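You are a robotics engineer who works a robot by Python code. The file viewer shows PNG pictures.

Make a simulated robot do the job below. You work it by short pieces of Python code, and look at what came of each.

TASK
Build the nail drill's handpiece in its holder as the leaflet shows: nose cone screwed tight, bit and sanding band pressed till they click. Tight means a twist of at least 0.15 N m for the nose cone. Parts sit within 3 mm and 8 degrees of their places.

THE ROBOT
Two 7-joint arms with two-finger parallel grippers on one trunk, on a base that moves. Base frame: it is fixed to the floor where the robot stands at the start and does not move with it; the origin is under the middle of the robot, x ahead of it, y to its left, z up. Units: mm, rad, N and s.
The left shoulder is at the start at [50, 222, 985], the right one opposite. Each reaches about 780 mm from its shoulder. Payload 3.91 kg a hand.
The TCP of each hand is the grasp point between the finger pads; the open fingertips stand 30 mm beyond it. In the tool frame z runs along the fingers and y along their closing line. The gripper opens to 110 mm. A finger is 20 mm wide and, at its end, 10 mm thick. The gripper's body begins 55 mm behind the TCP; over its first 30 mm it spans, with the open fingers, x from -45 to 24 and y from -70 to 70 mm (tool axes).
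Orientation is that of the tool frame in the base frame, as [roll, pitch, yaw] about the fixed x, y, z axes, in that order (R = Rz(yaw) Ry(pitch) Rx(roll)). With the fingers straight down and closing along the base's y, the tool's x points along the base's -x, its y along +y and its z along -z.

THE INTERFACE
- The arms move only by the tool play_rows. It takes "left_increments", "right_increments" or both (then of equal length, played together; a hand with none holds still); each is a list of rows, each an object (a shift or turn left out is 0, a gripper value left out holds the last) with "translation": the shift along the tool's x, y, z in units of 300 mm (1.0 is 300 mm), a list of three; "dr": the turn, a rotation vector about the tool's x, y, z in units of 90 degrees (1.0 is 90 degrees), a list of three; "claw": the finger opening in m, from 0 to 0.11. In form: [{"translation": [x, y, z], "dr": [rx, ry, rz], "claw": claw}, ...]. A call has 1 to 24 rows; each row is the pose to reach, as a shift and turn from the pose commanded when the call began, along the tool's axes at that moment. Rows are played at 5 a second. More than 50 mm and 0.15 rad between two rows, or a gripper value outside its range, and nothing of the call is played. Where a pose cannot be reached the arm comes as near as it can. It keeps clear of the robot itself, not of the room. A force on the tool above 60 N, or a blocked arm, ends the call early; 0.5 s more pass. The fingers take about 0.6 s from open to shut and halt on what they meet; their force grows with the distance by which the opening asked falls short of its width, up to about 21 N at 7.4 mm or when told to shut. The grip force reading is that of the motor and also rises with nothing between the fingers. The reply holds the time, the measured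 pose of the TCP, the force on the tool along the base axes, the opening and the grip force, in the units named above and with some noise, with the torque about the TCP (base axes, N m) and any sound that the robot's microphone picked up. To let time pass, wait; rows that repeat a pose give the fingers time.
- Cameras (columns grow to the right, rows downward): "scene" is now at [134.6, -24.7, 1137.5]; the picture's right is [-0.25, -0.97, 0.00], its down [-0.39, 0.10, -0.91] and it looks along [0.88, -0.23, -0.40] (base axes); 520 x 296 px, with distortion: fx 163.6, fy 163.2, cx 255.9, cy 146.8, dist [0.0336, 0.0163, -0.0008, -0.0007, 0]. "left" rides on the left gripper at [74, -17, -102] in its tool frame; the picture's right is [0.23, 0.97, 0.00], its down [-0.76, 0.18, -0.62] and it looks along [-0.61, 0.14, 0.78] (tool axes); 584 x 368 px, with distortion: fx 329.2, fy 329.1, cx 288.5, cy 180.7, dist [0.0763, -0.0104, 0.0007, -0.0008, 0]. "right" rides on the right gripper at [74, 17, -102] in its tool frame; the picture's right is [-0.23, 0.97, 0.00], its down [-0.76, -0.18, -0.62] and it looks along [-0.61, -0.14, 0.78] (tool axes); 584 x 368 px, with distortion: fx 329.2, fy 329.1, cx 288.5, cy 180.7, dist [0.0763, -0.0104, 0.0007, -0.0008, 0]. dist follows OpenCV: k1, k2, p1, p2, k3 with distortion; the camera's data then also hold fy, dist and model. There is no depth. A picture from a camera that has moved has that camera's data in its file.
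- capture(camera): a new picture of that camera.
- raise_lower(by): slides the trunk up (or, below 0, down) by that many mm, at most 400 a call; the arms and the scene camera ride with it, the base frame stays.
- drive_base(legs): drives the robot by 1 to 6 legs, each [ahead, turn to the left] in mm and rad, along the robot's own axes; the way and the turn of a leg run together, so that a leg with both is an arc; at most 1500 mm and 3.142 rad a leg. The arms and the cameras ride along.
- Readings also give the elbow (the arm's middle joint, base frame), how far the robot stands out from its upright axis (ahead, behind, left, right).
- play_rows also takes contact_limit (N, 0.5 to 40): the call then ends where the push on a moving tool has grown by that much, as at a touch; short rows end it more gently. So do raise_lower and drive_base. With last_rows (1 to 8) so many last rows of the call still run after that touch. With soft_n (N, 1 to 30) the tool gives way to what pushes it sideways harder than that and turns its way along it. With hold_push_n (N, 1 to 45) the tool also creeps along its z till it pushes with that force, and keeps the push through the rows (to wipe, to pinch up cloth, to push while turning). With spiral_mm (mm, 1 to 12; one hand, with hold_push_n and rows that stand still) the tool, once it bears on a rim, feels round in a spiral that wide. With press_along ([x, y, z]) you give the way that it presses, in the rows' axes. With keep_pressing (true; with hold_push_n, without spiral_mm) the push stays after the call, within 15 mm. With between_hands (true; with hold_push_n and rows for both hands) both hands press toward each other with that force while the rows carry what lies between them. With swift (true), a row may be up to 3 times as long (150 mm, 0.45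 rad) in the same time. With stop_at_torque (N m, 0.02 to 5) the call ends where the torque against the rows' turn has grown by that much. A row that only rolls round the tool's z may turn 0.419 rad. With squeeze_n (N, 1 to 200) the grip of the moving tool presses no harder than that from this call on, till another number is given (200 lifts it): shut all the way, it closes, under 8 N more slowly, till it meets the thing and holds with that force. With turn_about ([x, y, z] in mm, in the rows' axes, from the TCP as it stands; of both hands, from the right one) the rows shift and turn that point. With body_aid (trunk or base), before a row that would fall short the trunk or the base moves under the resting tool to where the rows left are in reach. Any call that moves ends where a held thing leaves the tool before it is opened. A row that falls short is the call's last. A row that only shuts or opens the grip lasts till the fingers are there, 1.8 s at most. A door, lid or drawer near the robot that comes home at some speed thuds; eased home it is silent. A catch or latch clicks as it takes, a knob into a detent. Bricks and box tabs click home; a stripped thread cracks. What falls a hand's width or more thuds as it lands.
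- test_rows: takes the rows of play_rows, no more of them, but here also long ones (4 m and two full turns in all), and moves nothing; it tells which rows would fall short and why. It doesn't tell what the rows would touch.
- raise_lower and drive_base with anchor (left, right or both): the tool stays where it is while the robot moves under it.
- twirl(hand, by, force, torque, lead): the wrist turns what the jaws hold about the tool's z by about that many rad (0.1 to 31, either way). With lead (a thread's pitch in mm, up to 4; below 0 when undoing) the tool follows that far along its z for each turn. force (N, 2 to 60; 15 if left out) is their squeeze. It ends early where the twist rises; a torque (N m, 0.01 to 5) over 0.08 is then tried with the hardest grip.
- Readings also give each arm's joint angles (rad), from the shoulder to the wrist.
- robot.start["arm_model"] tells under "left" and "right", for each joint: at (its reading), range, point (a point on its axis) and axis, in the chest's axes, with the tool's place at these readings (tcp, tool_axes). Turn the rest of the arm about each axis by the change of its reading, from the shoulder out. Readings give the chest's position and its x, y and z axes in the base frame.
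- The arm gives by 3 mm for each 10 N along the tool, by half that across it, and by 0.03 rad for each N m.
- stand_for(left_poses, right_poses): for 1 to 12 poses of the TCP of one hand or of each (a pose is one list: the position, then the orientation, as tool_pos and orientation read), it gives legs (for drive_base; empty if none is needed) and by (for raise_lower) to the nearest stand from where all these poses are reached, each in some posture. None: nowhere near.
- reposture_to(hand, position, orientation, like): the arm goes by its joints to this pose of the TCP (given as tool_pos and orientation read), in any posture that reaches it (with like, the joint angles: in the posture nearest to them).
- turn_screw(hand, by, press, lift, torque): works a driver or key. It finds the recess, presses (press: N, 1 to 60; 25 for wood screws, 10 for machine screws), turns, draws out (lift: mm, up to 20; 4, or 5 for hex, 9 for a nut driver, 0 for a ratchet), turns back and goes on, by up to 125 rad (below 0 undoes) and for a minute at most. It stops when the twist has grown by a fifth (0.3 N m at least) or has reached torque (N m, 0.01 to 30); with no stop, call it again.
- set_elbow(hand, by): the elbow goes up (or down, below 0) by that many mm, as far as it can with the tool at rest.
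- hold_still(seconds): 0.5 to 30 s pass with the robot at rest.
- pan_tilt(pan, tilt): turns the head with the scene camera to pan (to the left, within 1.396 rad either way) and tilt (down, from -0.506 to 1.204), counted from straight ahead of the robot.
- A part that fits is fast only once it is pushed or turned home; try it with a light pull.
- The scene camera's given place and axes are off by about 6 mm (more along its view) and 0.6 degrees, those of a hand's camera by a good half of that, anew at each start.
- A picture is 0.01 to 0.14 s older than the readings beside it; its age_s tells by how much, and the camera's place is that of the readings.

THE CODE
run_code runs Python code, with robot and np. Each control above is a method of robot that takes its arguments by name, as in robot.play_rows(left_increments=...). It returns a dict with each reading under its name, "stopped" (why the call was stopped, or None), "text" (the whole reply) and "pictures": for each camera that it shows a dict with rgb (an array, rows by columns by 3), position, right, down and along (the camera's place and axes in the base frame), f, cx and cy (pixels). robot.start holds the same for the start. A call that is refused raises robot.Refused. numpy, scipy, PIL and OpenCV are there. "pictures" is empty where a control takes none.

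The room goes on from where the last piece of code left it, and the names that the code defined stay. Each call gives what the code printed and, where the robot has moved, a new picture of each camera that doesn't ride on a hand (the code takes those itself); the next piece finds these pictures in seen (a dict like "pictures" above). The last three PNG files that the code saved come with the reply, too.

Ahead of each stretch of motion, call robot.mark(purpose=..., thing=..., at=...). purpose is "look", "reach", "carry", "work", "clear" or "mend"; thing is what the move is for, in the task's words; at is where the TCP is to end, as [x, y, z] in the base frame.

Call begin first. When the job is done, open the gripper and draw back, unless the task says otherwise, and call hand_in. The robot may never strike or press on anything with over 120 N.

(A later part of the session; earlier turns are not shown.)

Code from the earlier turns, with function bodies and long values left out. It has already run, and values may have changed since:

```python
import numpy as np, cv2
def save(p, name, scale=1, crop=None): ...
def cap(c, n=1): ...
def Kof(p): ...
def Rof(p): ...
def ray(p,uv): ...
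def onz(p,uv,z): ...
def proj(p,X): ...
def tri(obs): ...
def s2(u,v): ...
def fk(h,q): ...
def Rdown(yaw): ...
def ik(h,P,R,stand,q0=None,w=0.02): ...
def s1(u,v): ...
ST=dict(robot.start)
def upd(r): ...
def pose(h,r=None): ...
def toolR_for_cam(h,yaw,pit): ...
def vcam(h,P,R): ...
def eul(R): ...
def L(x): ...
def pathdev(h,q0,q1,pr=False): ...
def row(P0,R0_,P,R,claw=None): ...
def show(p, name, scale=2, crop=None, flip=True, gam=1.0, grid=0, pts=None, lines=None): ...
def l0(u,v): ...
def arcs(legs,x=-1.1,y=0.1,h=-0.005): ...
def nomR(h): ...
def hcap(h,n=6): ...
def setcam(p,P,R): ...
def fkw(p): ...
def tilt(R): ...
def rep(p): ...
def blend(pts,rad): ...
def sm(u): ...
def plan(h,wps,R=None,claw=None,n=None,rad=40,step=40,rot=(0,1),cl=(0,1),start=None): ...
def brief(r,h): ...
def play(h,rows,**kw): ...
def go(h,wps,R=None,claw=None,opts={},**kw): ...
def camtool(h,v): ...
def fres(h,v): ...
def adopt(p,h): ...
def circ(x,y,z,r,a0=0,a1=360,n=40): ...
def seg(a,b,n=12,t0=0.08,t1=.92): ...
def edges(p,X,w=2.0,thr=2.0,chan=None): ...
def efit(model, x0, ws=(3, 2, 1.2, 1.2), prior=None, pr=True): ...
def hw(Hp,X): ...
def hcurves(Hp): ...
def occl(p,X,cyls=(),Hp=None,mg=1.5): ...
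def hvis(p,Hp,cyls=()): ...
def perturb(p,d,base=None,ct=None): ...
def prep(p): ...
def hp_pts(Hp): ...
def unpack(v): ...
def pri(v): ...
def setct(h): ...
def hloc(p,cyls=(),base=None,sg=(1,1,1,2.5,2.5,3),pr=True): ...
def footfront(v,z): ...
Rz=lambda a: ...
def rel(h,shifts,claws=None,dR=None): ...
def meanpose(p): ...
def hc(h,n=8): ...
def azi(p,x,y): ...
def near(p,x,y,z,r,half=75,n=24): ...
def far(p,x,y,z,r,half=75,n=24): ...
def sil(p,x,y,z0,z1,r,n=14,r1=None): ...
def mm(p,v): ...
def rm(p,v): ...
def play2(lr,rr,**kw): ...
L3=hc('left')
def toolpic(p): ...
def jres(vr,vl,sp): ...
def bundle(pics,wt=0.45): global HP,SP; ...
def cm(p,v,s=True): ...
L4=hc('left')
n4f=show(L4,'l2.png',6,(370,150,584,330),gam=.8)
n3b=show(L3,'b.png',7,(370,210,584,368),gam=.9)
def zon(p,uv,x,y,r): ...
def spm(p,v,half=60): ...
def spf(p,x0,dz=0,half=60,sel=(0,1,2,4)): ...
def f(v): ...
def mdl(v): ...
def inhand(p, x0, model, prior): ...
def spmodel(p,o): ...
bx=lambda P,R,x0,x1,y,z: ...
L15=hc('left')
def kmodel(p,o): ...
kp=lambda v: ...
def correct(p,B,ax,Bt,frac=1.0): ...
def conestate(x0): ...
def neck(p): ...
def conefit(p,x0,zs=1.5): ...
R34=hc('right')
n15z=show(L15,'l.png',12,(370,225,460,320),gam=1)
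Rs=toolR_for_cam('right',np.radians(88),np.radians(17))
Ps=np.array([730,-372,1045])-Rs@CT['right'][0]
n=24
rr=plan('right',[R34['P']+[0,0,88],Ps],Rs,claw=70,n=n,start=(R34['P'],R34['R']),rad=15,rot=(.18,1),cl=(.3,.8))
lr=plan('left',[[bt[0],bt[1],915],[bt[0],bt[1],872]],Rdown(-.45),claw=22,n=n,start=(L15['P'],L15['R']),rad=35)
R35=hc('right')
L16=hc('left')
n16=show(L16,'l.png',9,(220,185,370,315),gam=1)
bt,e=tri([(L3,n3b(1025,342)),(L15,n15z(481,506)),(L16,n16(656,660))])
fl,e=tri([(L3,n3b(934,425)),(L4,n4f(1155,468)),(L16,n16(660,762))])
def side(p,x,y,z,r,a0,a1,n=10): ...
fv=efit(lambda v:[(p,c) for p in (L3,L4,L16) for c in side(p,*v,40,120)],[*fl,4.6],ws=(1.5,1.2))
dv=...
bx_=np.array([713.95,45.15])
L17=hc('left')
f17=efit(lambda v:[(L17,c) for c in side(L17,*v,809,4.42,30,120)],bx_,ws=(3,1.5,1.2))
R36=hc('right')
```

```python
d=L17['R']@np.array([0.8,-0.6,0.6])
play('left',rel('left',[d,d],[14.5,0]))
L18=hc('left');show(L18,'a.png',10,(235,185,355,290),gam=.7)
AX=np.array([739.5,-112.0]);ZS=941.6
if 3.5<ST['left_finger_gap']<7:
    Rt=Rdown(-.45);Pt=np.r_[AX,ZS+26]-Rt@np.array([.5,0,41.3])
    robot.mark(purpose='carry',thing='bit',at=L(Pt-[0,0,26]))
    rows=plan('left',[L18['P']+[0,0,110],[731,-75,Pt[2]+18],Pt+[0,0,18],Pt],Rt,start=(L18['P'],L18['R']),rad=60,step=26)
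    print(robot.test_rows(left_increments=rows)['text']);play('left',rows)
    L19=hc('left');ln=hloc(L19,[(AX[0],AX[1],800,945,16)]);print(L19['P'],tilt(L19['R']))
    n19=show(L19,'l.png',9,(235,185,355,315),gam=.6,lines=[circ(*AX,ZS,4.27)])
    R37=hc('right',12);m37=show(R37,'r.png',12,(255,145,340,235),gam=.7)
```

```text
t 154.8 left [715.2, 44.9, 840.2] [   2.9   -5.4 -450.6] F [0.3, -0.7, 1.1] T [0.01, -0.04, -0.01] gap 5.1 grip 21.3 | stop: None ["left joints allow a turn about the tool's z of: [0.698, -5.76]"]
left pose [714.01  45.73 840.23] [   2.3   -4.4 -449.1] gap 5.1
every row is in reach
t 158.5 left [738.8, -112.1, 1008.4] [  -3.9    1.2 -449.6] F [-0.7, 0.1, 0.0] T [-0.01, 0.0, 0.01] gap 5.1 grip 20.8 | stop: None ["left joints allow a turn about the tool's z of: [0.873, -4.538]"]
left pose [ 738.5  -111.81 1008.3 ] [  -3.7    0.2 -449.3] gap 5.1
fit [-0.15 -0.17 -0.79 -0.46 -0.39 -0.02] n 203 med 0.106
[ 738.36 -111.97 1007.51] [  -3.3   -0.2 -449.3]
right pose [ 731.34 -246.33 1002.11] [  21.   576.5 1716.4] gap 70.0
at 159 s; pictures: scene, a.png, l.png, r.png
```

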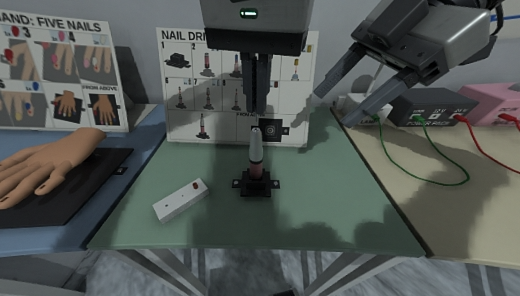

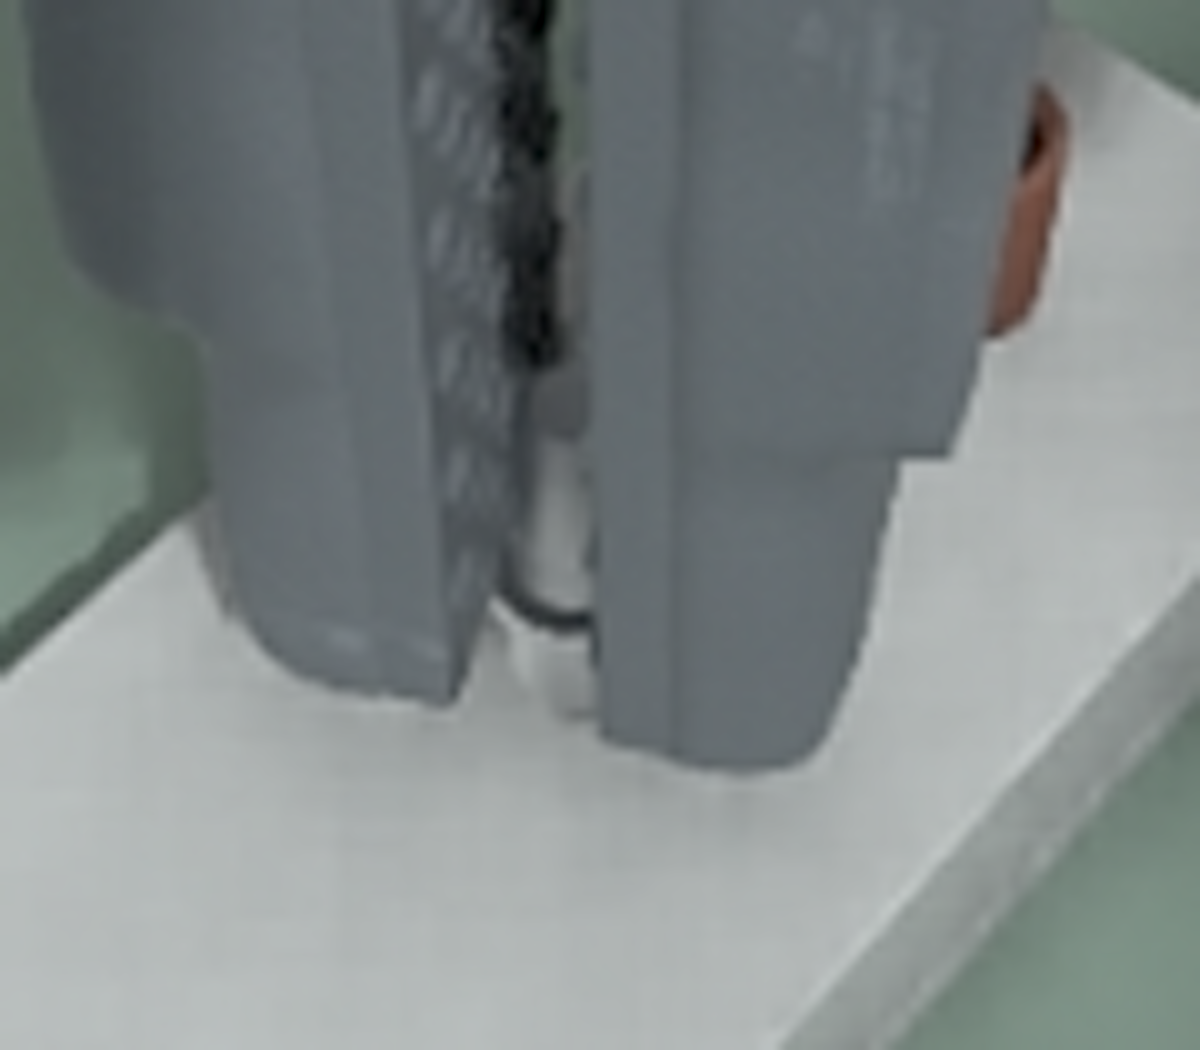

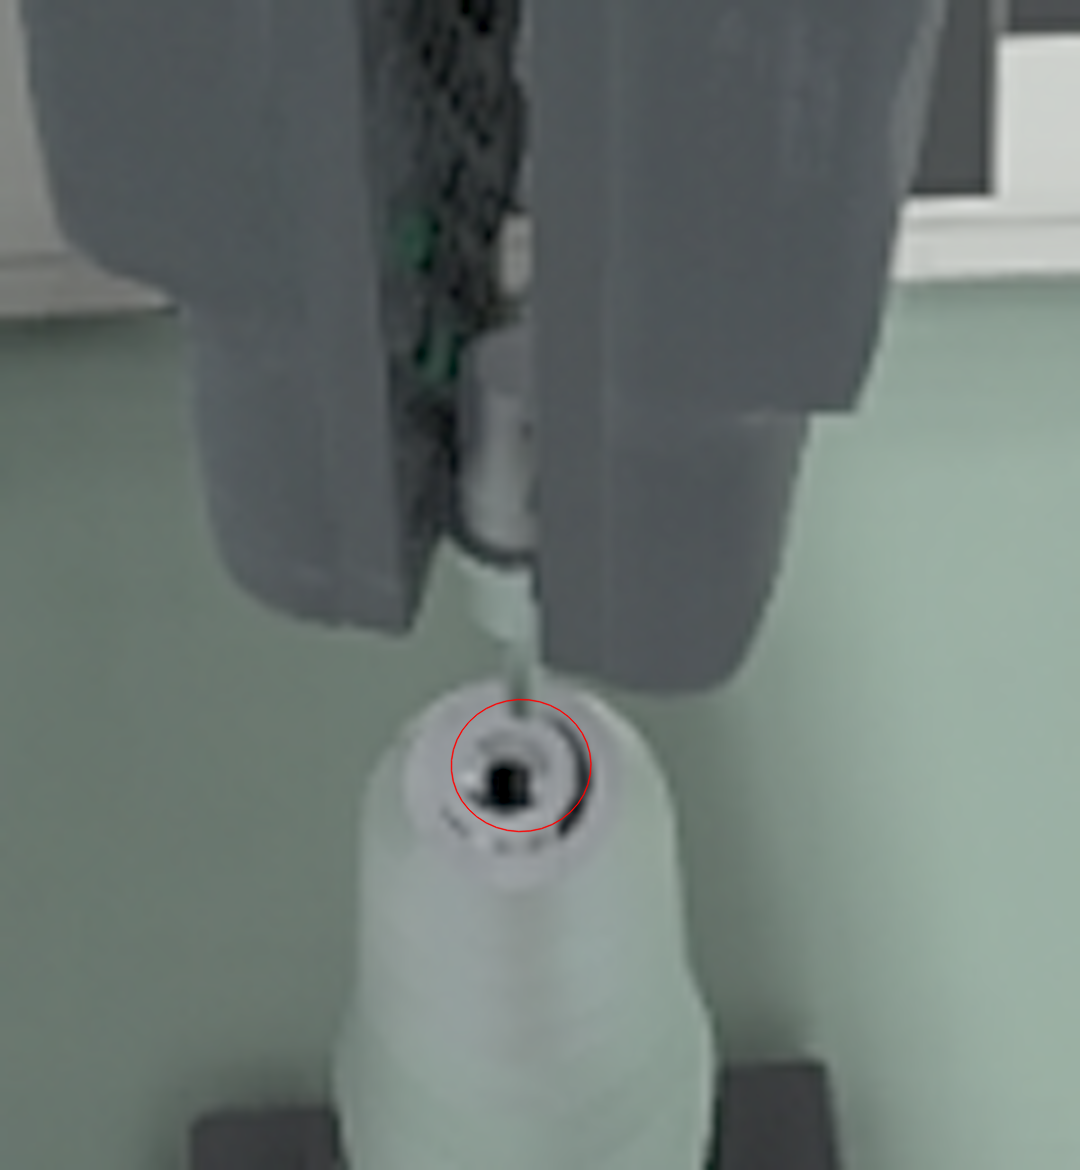

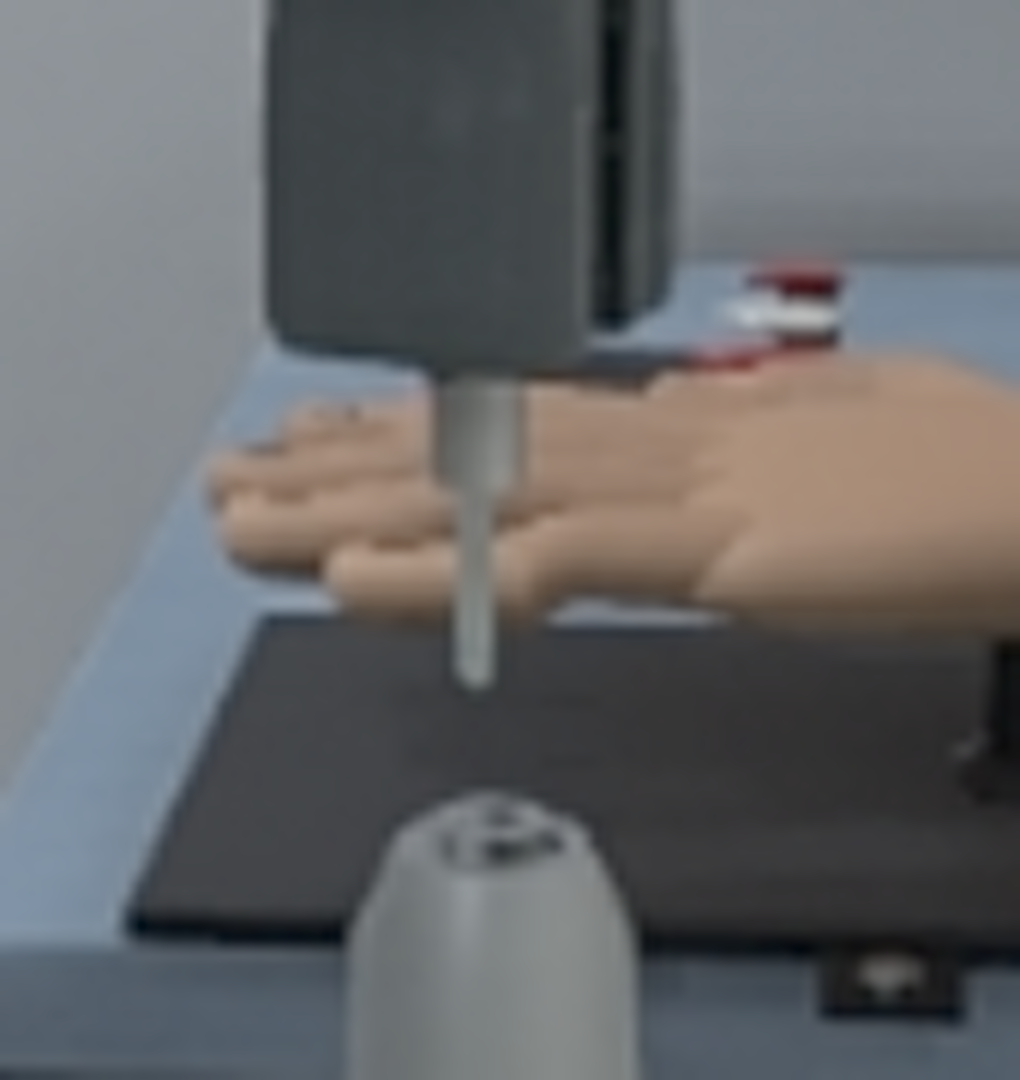

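```python
tip,e1=tri([(L19,n19(521,706)),(R37,m37(475,684))]);hole,e2=tri([(L19,n19(507,771)),(R37,m37(489,826))]);print(tip,e1,hole,e2)
def lat(obs):
    # xy from the vertical planes through the rays
    A=[];b=[]
    for p,uv in obs:
        o,d=ray(p,uv);n_=np.array([-d[1],d[0]]);n_/=np.linalg.norm(n_);A.append(n_);b.append(n_@o[:2])
    return np.linalg.solve(A,b)
t2=lat([(L19,n19(521,706)),(R37,m37(475,684))]);h2=lat([(L19,n19(507,771)),(R37,m37(489,826))]);print(t2,h2,h2-t2)
print('neck',lat([(L19,n19(518,600)),(R37,m37(477,440))]))
d=np.r_[h2-t2,0];dz=tip[2]-hole[2]-1.5
play('left',rel('left',[d*.7+[0,0,-dz*.4],d+[0,0,-dz*.8],d+[0,0,-dz]]))
L20=hc('left');hloc(L20,[(AX[0],AX[1],800,945,16)]);print(L20['P'],tilt(L20['R']))
n20=show(L20,'l.png',14,(260,225,330,295),gam=.7)
R38=hc('right',12);setcam(R38,R37['P'],R37['R']);m38=show(R38,'r.png',14,(265,165,330,235),gam=.8)
```

```text
[ 738.16 -111.86  952.14] [np.float64(0.07417894838141612), np.float64(0.0741789483813906)] [ 739.21 -111.13  941.27] [np.float64(0.15691217234211785), np.float64(0.15691217234216898)]
[ 738.1  -111.82] [ 739.07 -111.06] [0.97 0.76]
neck [ 738.3  -111.81]
t 159.8 left [740.8, -111.2, 998.9] [  -3.3    2.3 -449.6] F [0.5, 0.3, 0.5] T [-0.04, 0.0, 0.01] gap 5.1 grip 21.1 | stop: None ["left joints allow a turn about the tool's z of: [0.873, -4.712]"]
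left pose [ 740.61 -111.46  999.23] [  -3.2    1.6 -449. ] gap 5.1
fit [-0.07 -0.53 -0.59 -0.34  0.56  0.38] n 202 med 0.101
[ 740.54 -111.99  998.64] [  -3.8    1.2 -448.6]
right pose [ 731.38 -246.31 1002.41] [  21.1  576.6 1716.4] gap 70.0
at 160 s; pictures: scene, l.png, r.png
```

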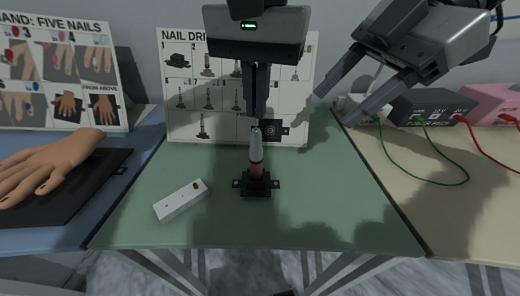

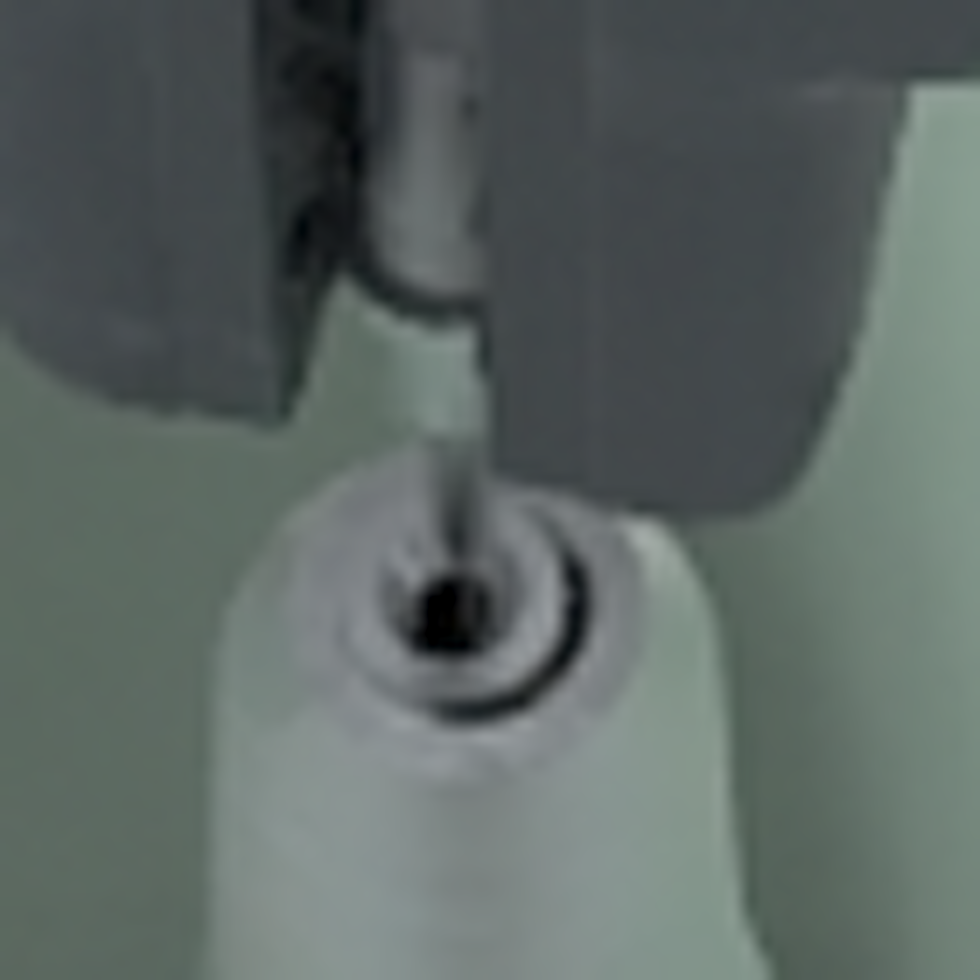

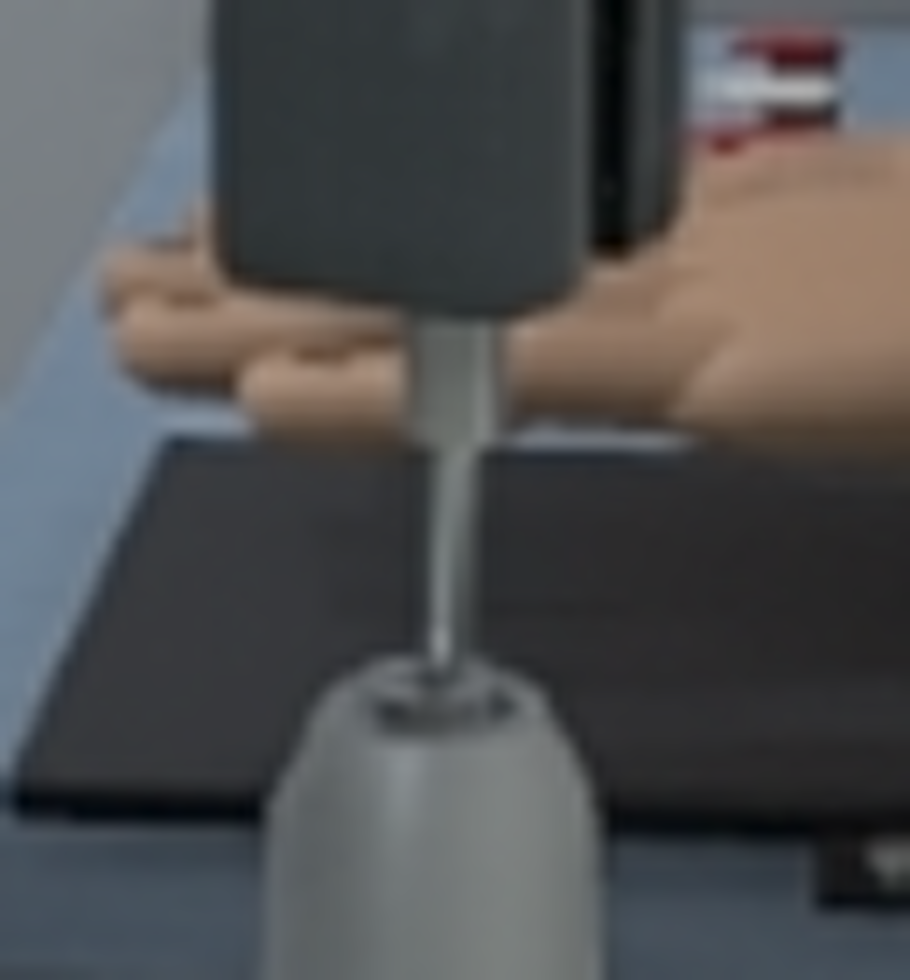

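```python
t2=lat([(L20,n20(458,545)),(R38,m38(451,655))]);h2=lat([(L20,n20(449,600)),(R38,m38(433,684))]);print(t2,h2,h2-t2)
d=np.r_[(h2-t2)*.75,0]
r=play('left',rel('left',[d+[0,0,-z] for z in (0.7,2,3.5,5,7,9,11,13,15,17,19)]),contact_limit=3)
def both(cl=(250,205,340,295),cr=(260,160,335,235)):
    p=hc('left');hloc(p,[(AX[0],AX[1],800,945,16)],pr=False);print('tool',p['P'],tilt(p['R']))
    a=show(p,'l.png',11,cl,gam=.7);q=hcap('right',12);setcam(q,R37['P'],R37['R']);b=show(q,'r.png',14,cr,gam=.8);return p,a,q,b
L21,n21,R39,m39=both()
```

```text
[ 740.29 -111.66] [ 739.22 -111.06] [-1.07  0.6 ]
t 162.6 left [741.0, -110.4, 983.0] [  -3.9    1.2 -449.6] F [-0.6, 1.2, -0.1] T [0.0, 0.03, -0.01] gap 5.1 grip 21.6 | stop: stopped in row 11 (left hand): the force on the tool changed by as much as was asked; the commanded pose now lies on the row's line, as far along as the tool got ["left joints allow a turn about the tool's z of: [0.873, -4.712]", 'heard: snap', "stopped in row 11 (left hand): the force on the tool changed by as much as was asked; the commanded pose now lies on the row's line, as far along as the tool got"]
left pose [ 740.12 -110.76  982.51] [  -3.4   -0.1 -449.6] gap 5.1
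tool [ 739.59 -110.73  982.61] [  -3.2   -0.2 -449.8]
at 163 s; pictures: scene, l.png, r.png
```

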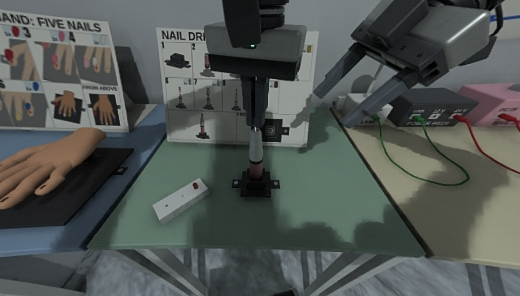

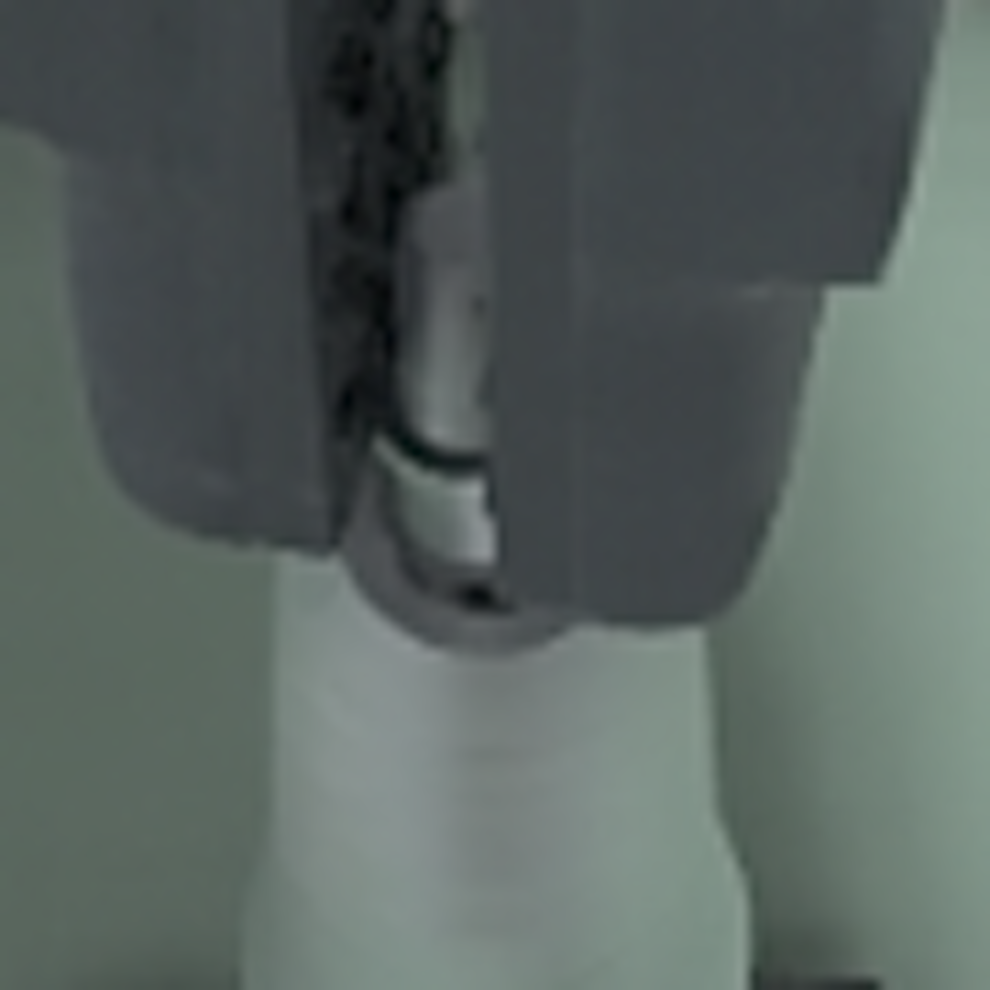

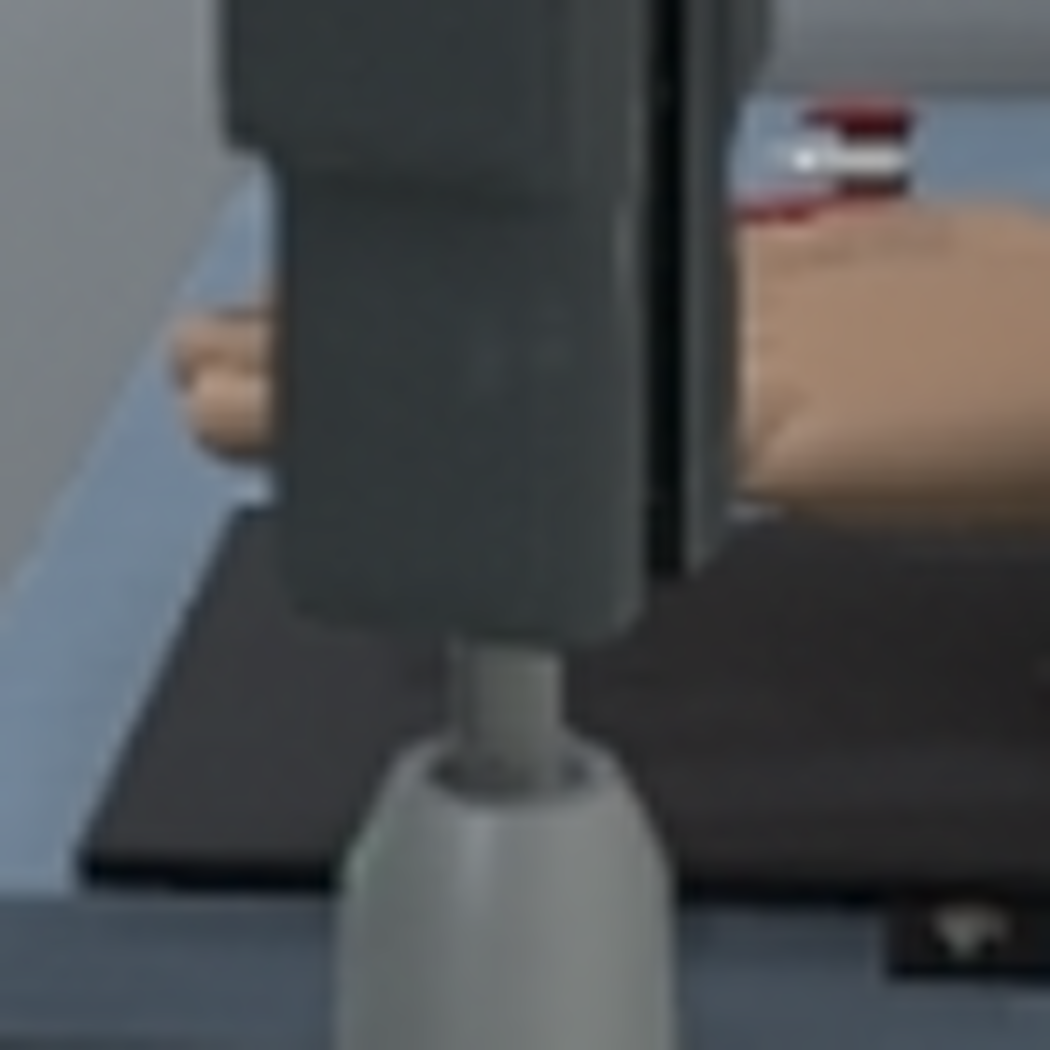

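```python
robot.mark(purpose='work',thing='bit',at=L(L21['P']+[0,0,3]))
r=play('left',rel('left',[[0,0,z] for z in (1.3,2.6,4,4,4)]),contact_limit=2.5)
L22,n22,R40,m40=both()
def vshift(a,b,crop):
    A=a['rgb'][::-1,::-1][crop[1]:crop[3],crop[0]:crop[2]].astype(np.float32).mean(1);Bm=b['rgb'][::-1,::-1][crop[1]-8:crop[3]+8,crop[0]:crop[2]].astype(np.float32).mean(1)
    ss=np.arange(-7,7,.05);y=np.arange(len(A))
    def c(s):
        Bs=np.stack([np.interp(y+8-s,np.arange(len(Bm)),Bm[:,k]) for k in range(3)],1);return np.corrcoef(A.ravel(),Bs.ravel())[0,1]
    return round(float(ss[np.argmax([c(s) for s in ss])]),2)
print('ring rose px',vshift(R39,R40,(289,285,304,308)),'vs before',vshift(R35,R39,(289,285,304,308)))
```

```text
t 163.8 left [741.0, -113.2, 987.2] [  -3.9    1.2 -449.6] F [-0.1, 0.2, -1.3] T [0.04, 0.0, 0.0] gap 5.1 grip 21.2 | stop: None ["left joints allow a turn about the tool's z of: [0.873, -4.712]"]
left pose [ 740.2  -112.05  986.7 ] [  -3.5    0.2 -449.3] gap 5.1
tool [ 740.04 -112.2   985.84] [  -2.9    0.  -449.9]
ring rose px 2.3 vs before 0.25
at 164 s; pictures: scene, l.png, r.png
```

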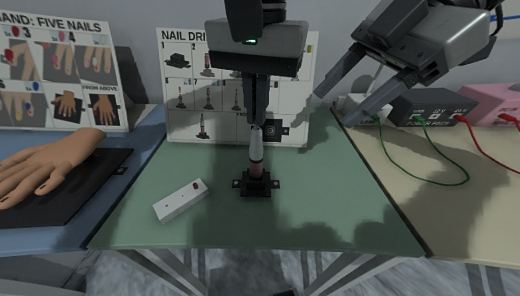

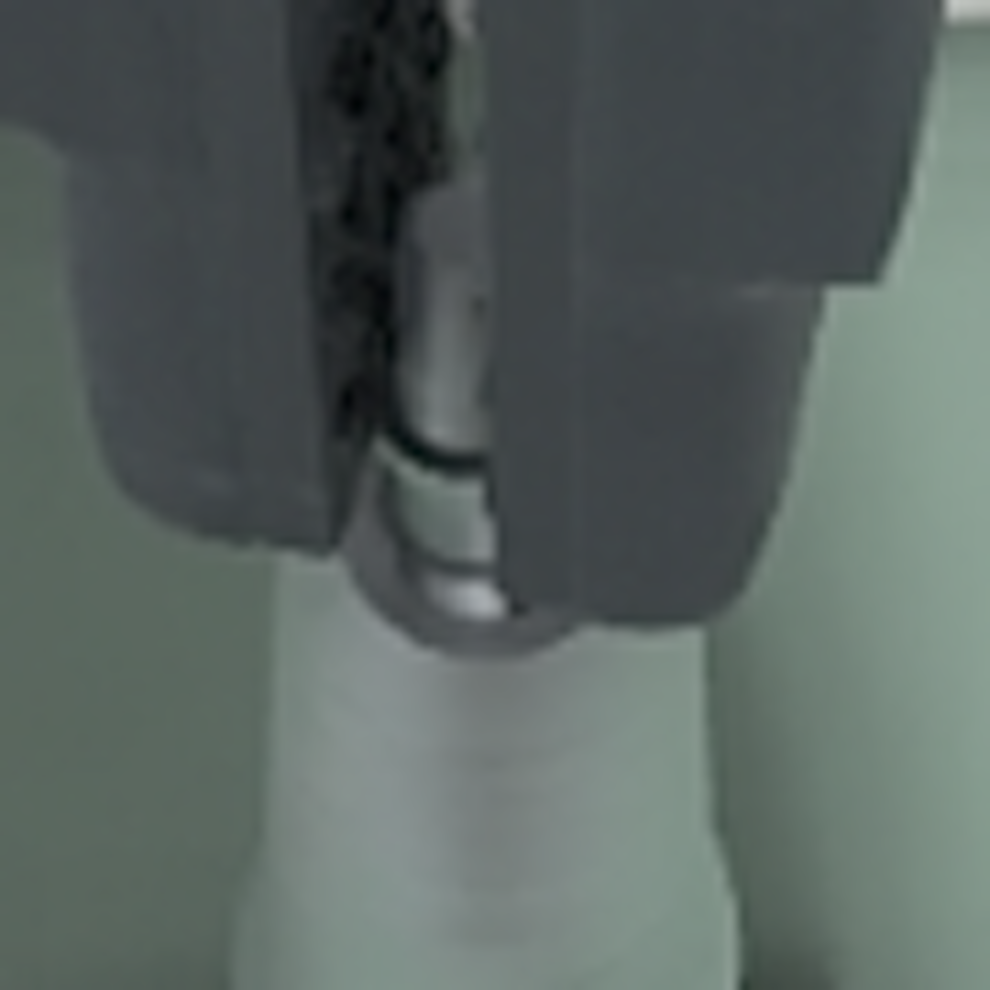

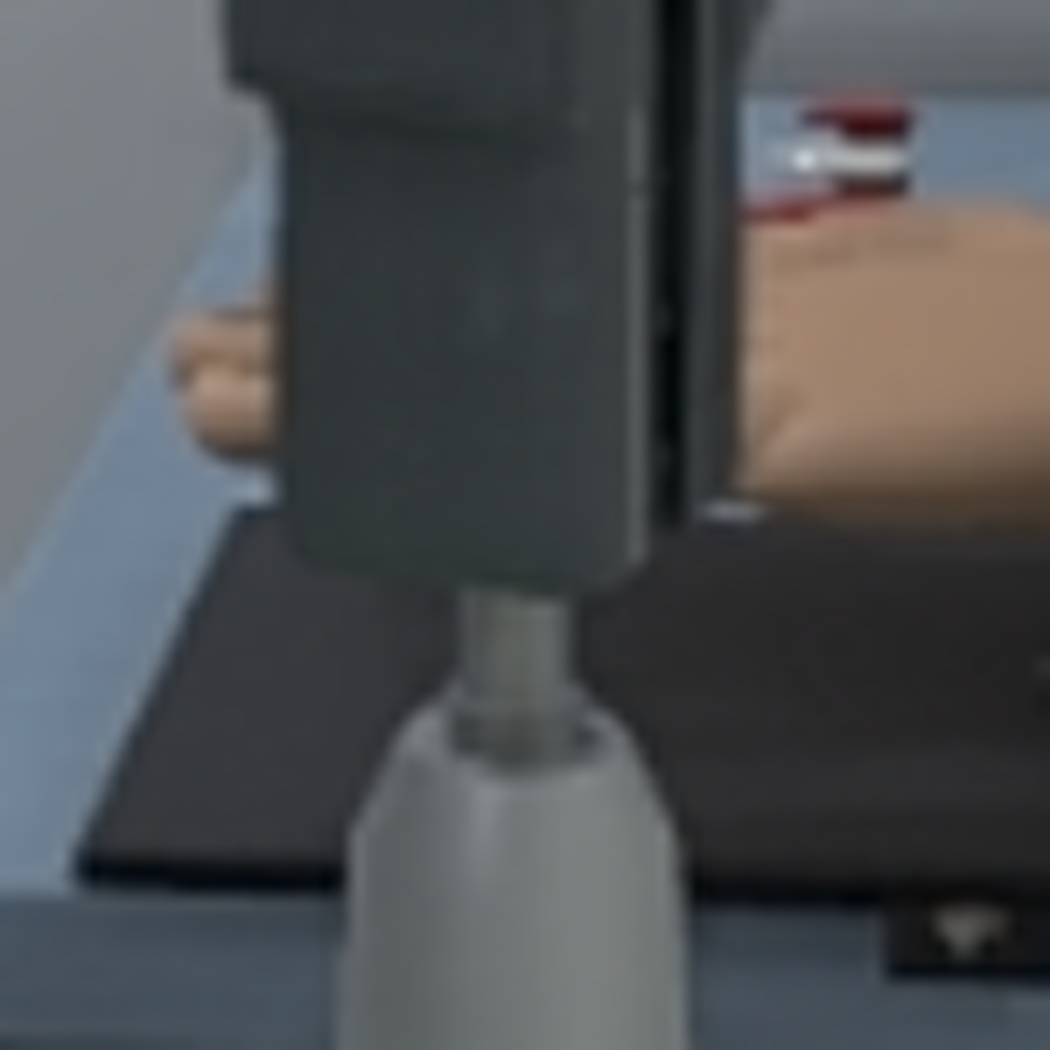

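```python
robot.mark(purpose='work',thing='bit',at=L(L21['P']))
r=play('left',rel('left',[[0,0,-z] for z in (2,4,5.5,7,8.5)]),contact_limit=4)
robot.mark(purpose='clear',thing='bit',at=L(L21['P']+[0,0,30]))
play('left',rel('left',[[0,0,0]],[22]))
L23,n23,R41,m41=both();print('ring px vs before',vshift(R35,R41,(289,285,304,308)))
show(L23,'a.png',11,(250,205,340,295),gam=.7)
bd2=np.array([732.3,19.8])
robot.mark(purpose='reach',thing='sanding band',at=[*L(bd2),832])
go('left',[L23['P']+[0,0,34],[734,-20,1012],[*bd2,965],[*bd2,862]],Rdown(-0.45),start=(L23['P'],L23['R']),rad=18,step=30)
L24=hc('left');n24=show(L24,'l.png',9,(220,185,370,315),gam=.9)
R42=hcap('right',12);setcam(R42,R37['P'],R37['R']);m42=show(R42,'r.png',6,(230,170,370,368),gam=.8)
```

```text
t 165.4 left [740.0, -111.9, 983.0] [  -3.9    1.2 -449.6] F [0.6, 0.3, -0.4] T [-0.01, 0.0, 0.01] gap 5.1 grip 20.6 | stop: stopped in row 5 (left hand): the force on the tool changed by as much as was asked; the commanded pose now lies on the row's line, as far along as the tool got ["left joints allow a turn about the tool's z of: [0.873, -4.712]", "stopped in row 5 (left hand): the force on the tool changed by as much as was asked; the commanded pose now lies on the row's line, as far along as the tool got"]
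t 166.1 left [740.0, -111.9, 982.9] [  -3.9    1.2 -449.6] F [0.4, 0.5, 0.1] T [-0.01, 0.01, -0.01] gap 22.0 grip 0.1 | stop: None ["left joints allow a turn about the tool's z of: [0.873, -4.712]"]
left pose [ 739.47 -111.38  982.32] [  -4.3    1.3 -448.6] gap 22.0
tool [ 739.87 -111.59  982.03] [  -2.8    0.6 -450. ]
ring px vs before 0.2
t 169.2 left [731.6, 19.8, 863.3] [  -3.9    1.2 -449.6] F [-0.5, 1.0, 0.9] T [-0.04, 0.0, 0.02] gap 22.0 grip 0.1 | stop: None ["left joints allow a turn about the tool's z of: [0.698, -5.76]"]
left pose [731.72  19.74 862.61] [  -3.3    0.8 -449. ] gap 22.0
at 169 s; pictures: scene, a.png, l.png, r.png
```

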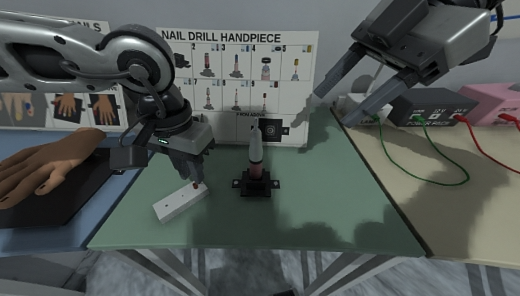

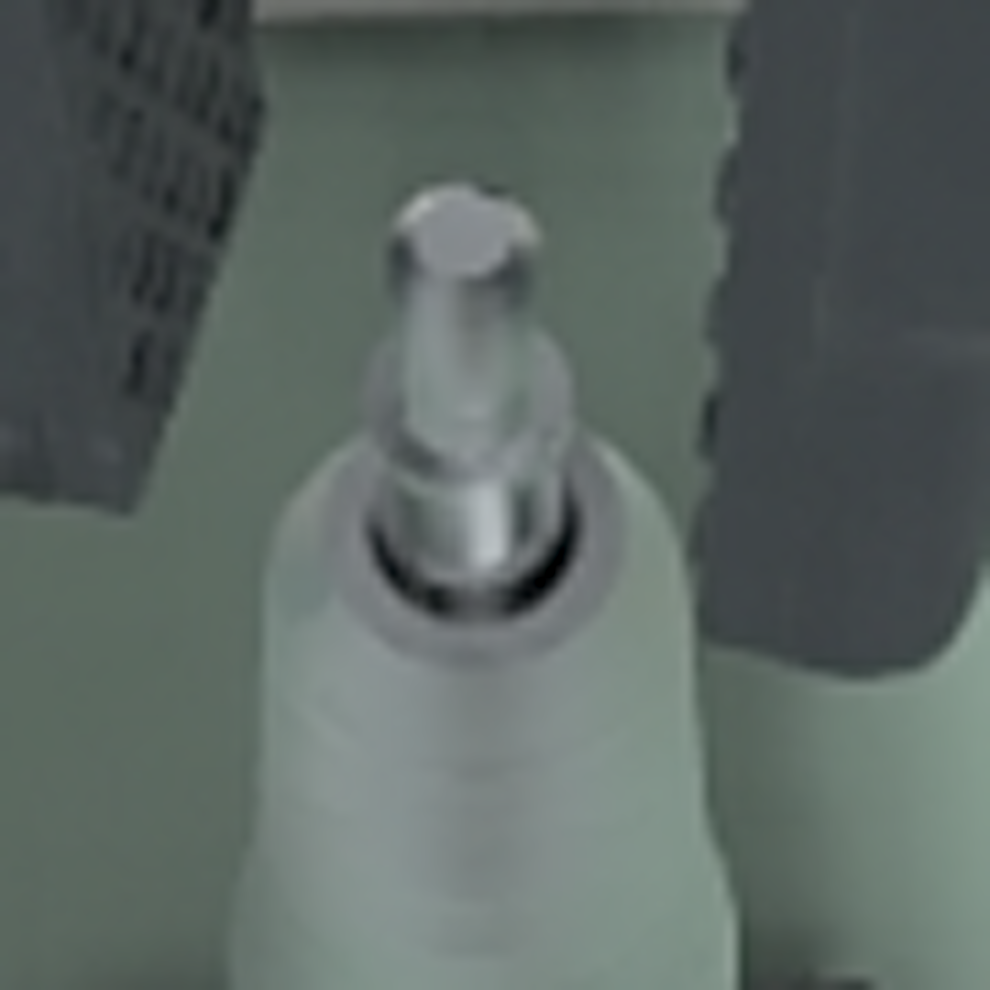

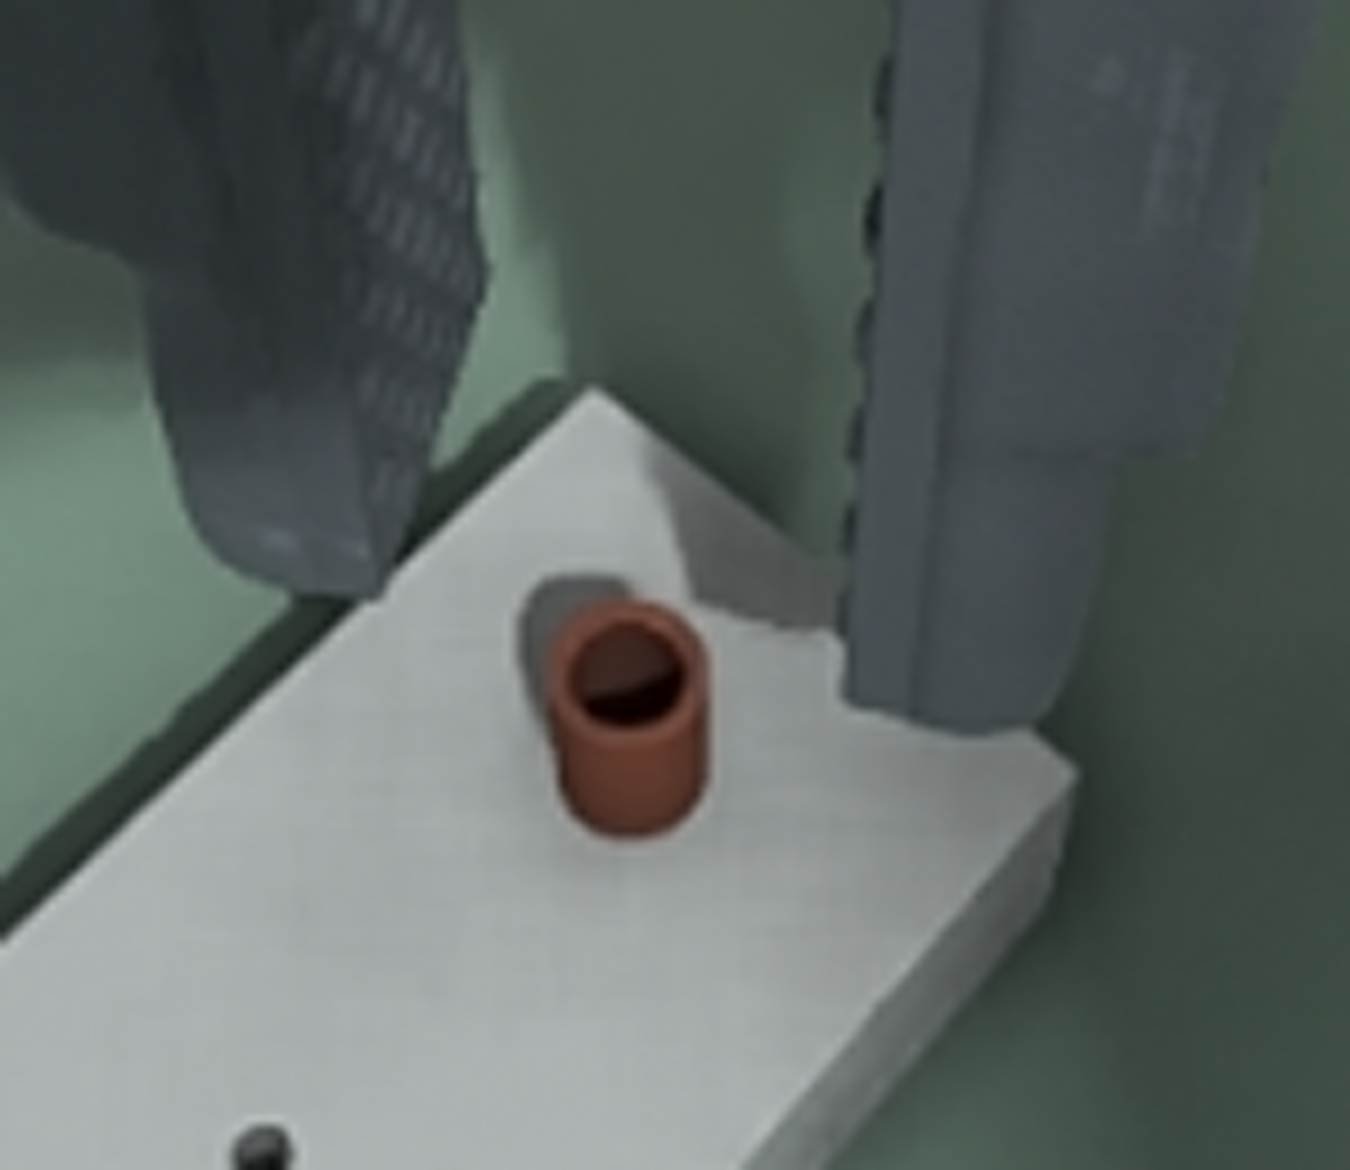

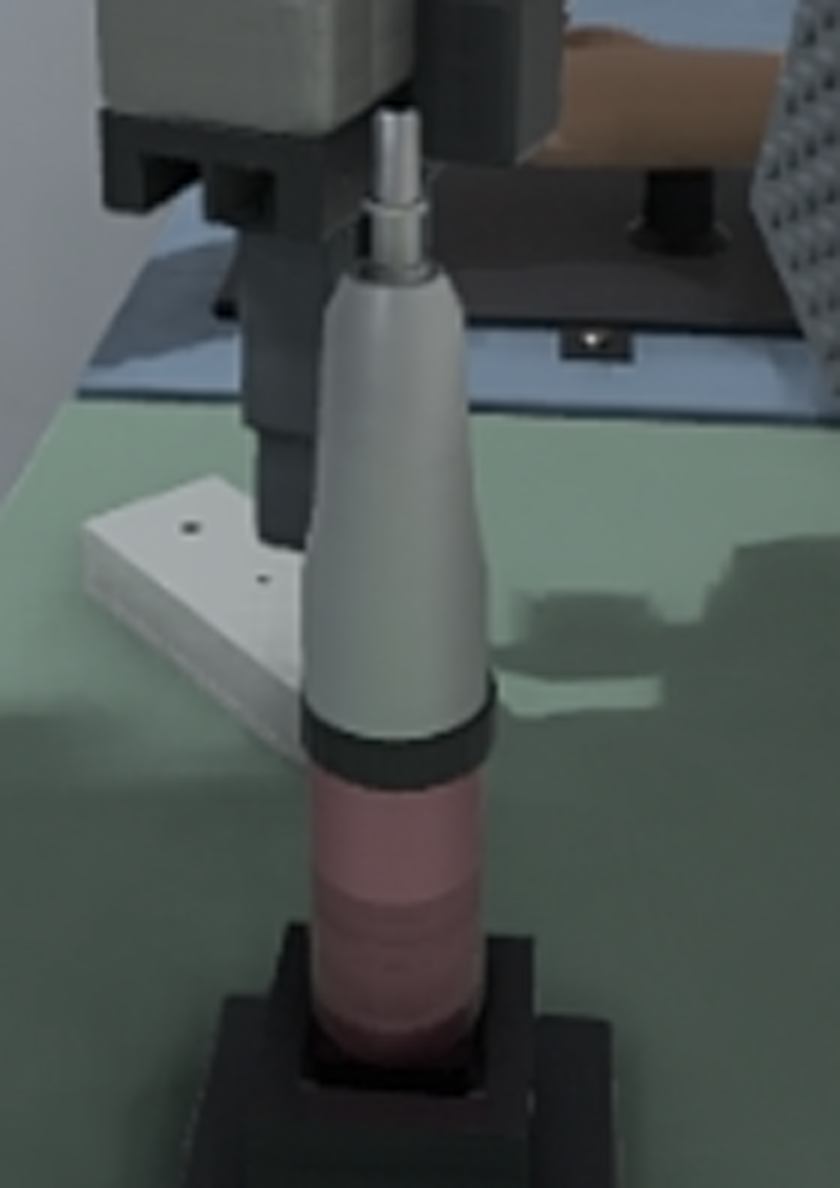

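```python
x0,e=tri([(L3,n3b(1300,262)),(L15,n15z(665,272)),(L24,n24(627,673))]);print(x0,e)
ZB=799.0
def bm(p,v): return [(p,circ(v[0],v[1],ZB+13,v[2],n=30)),(p,far(p,v[0],v[1],ZB+13,v[3])),(p,near(p,v[0],v[1],ZB,v[3]))]
x0=onz(L24,n24(627,673),812)
bv=efit(lambda v:bm(L24,v),[*x0[:2],3.3,4.6],ws=(1.2,1.2))
go('left',[[*bv[:2],848],[*bv[:2],832]],Rdown(-.45),claw=19,start=(L24['P'],L24['R']),step=12)
L25=hc('left');n25=show(L25,'l.png',10,(235,185,355,290),gam=.8,lines=[c[1] for c in bm(L25,bv)])
```

```text
[730.68  21.69 813.64] [np.float64(0.05212420116266425), np.float64(0.17750686245622704), np.float64(0.1880958774854994)]
fit [731.79  21.53   3.32   4.55] n 76 med 0.211
t 170.3 left [733.6, 22.6, 831.6] [   3.3   -2.3 -449.6] F [0.3, -0.7, -0.2] T [0.01, 0.0, 0.01] gap 18.8 grip 0.0 | stop: None ["left joints allow a turn about the tool's z of: [0.698, -5.76]"]
left pose [732.96  22.16 831.51] [   3.8   -1.6 -449.3] gap 18.8
at 170 s; pictures: scene, l.png
```

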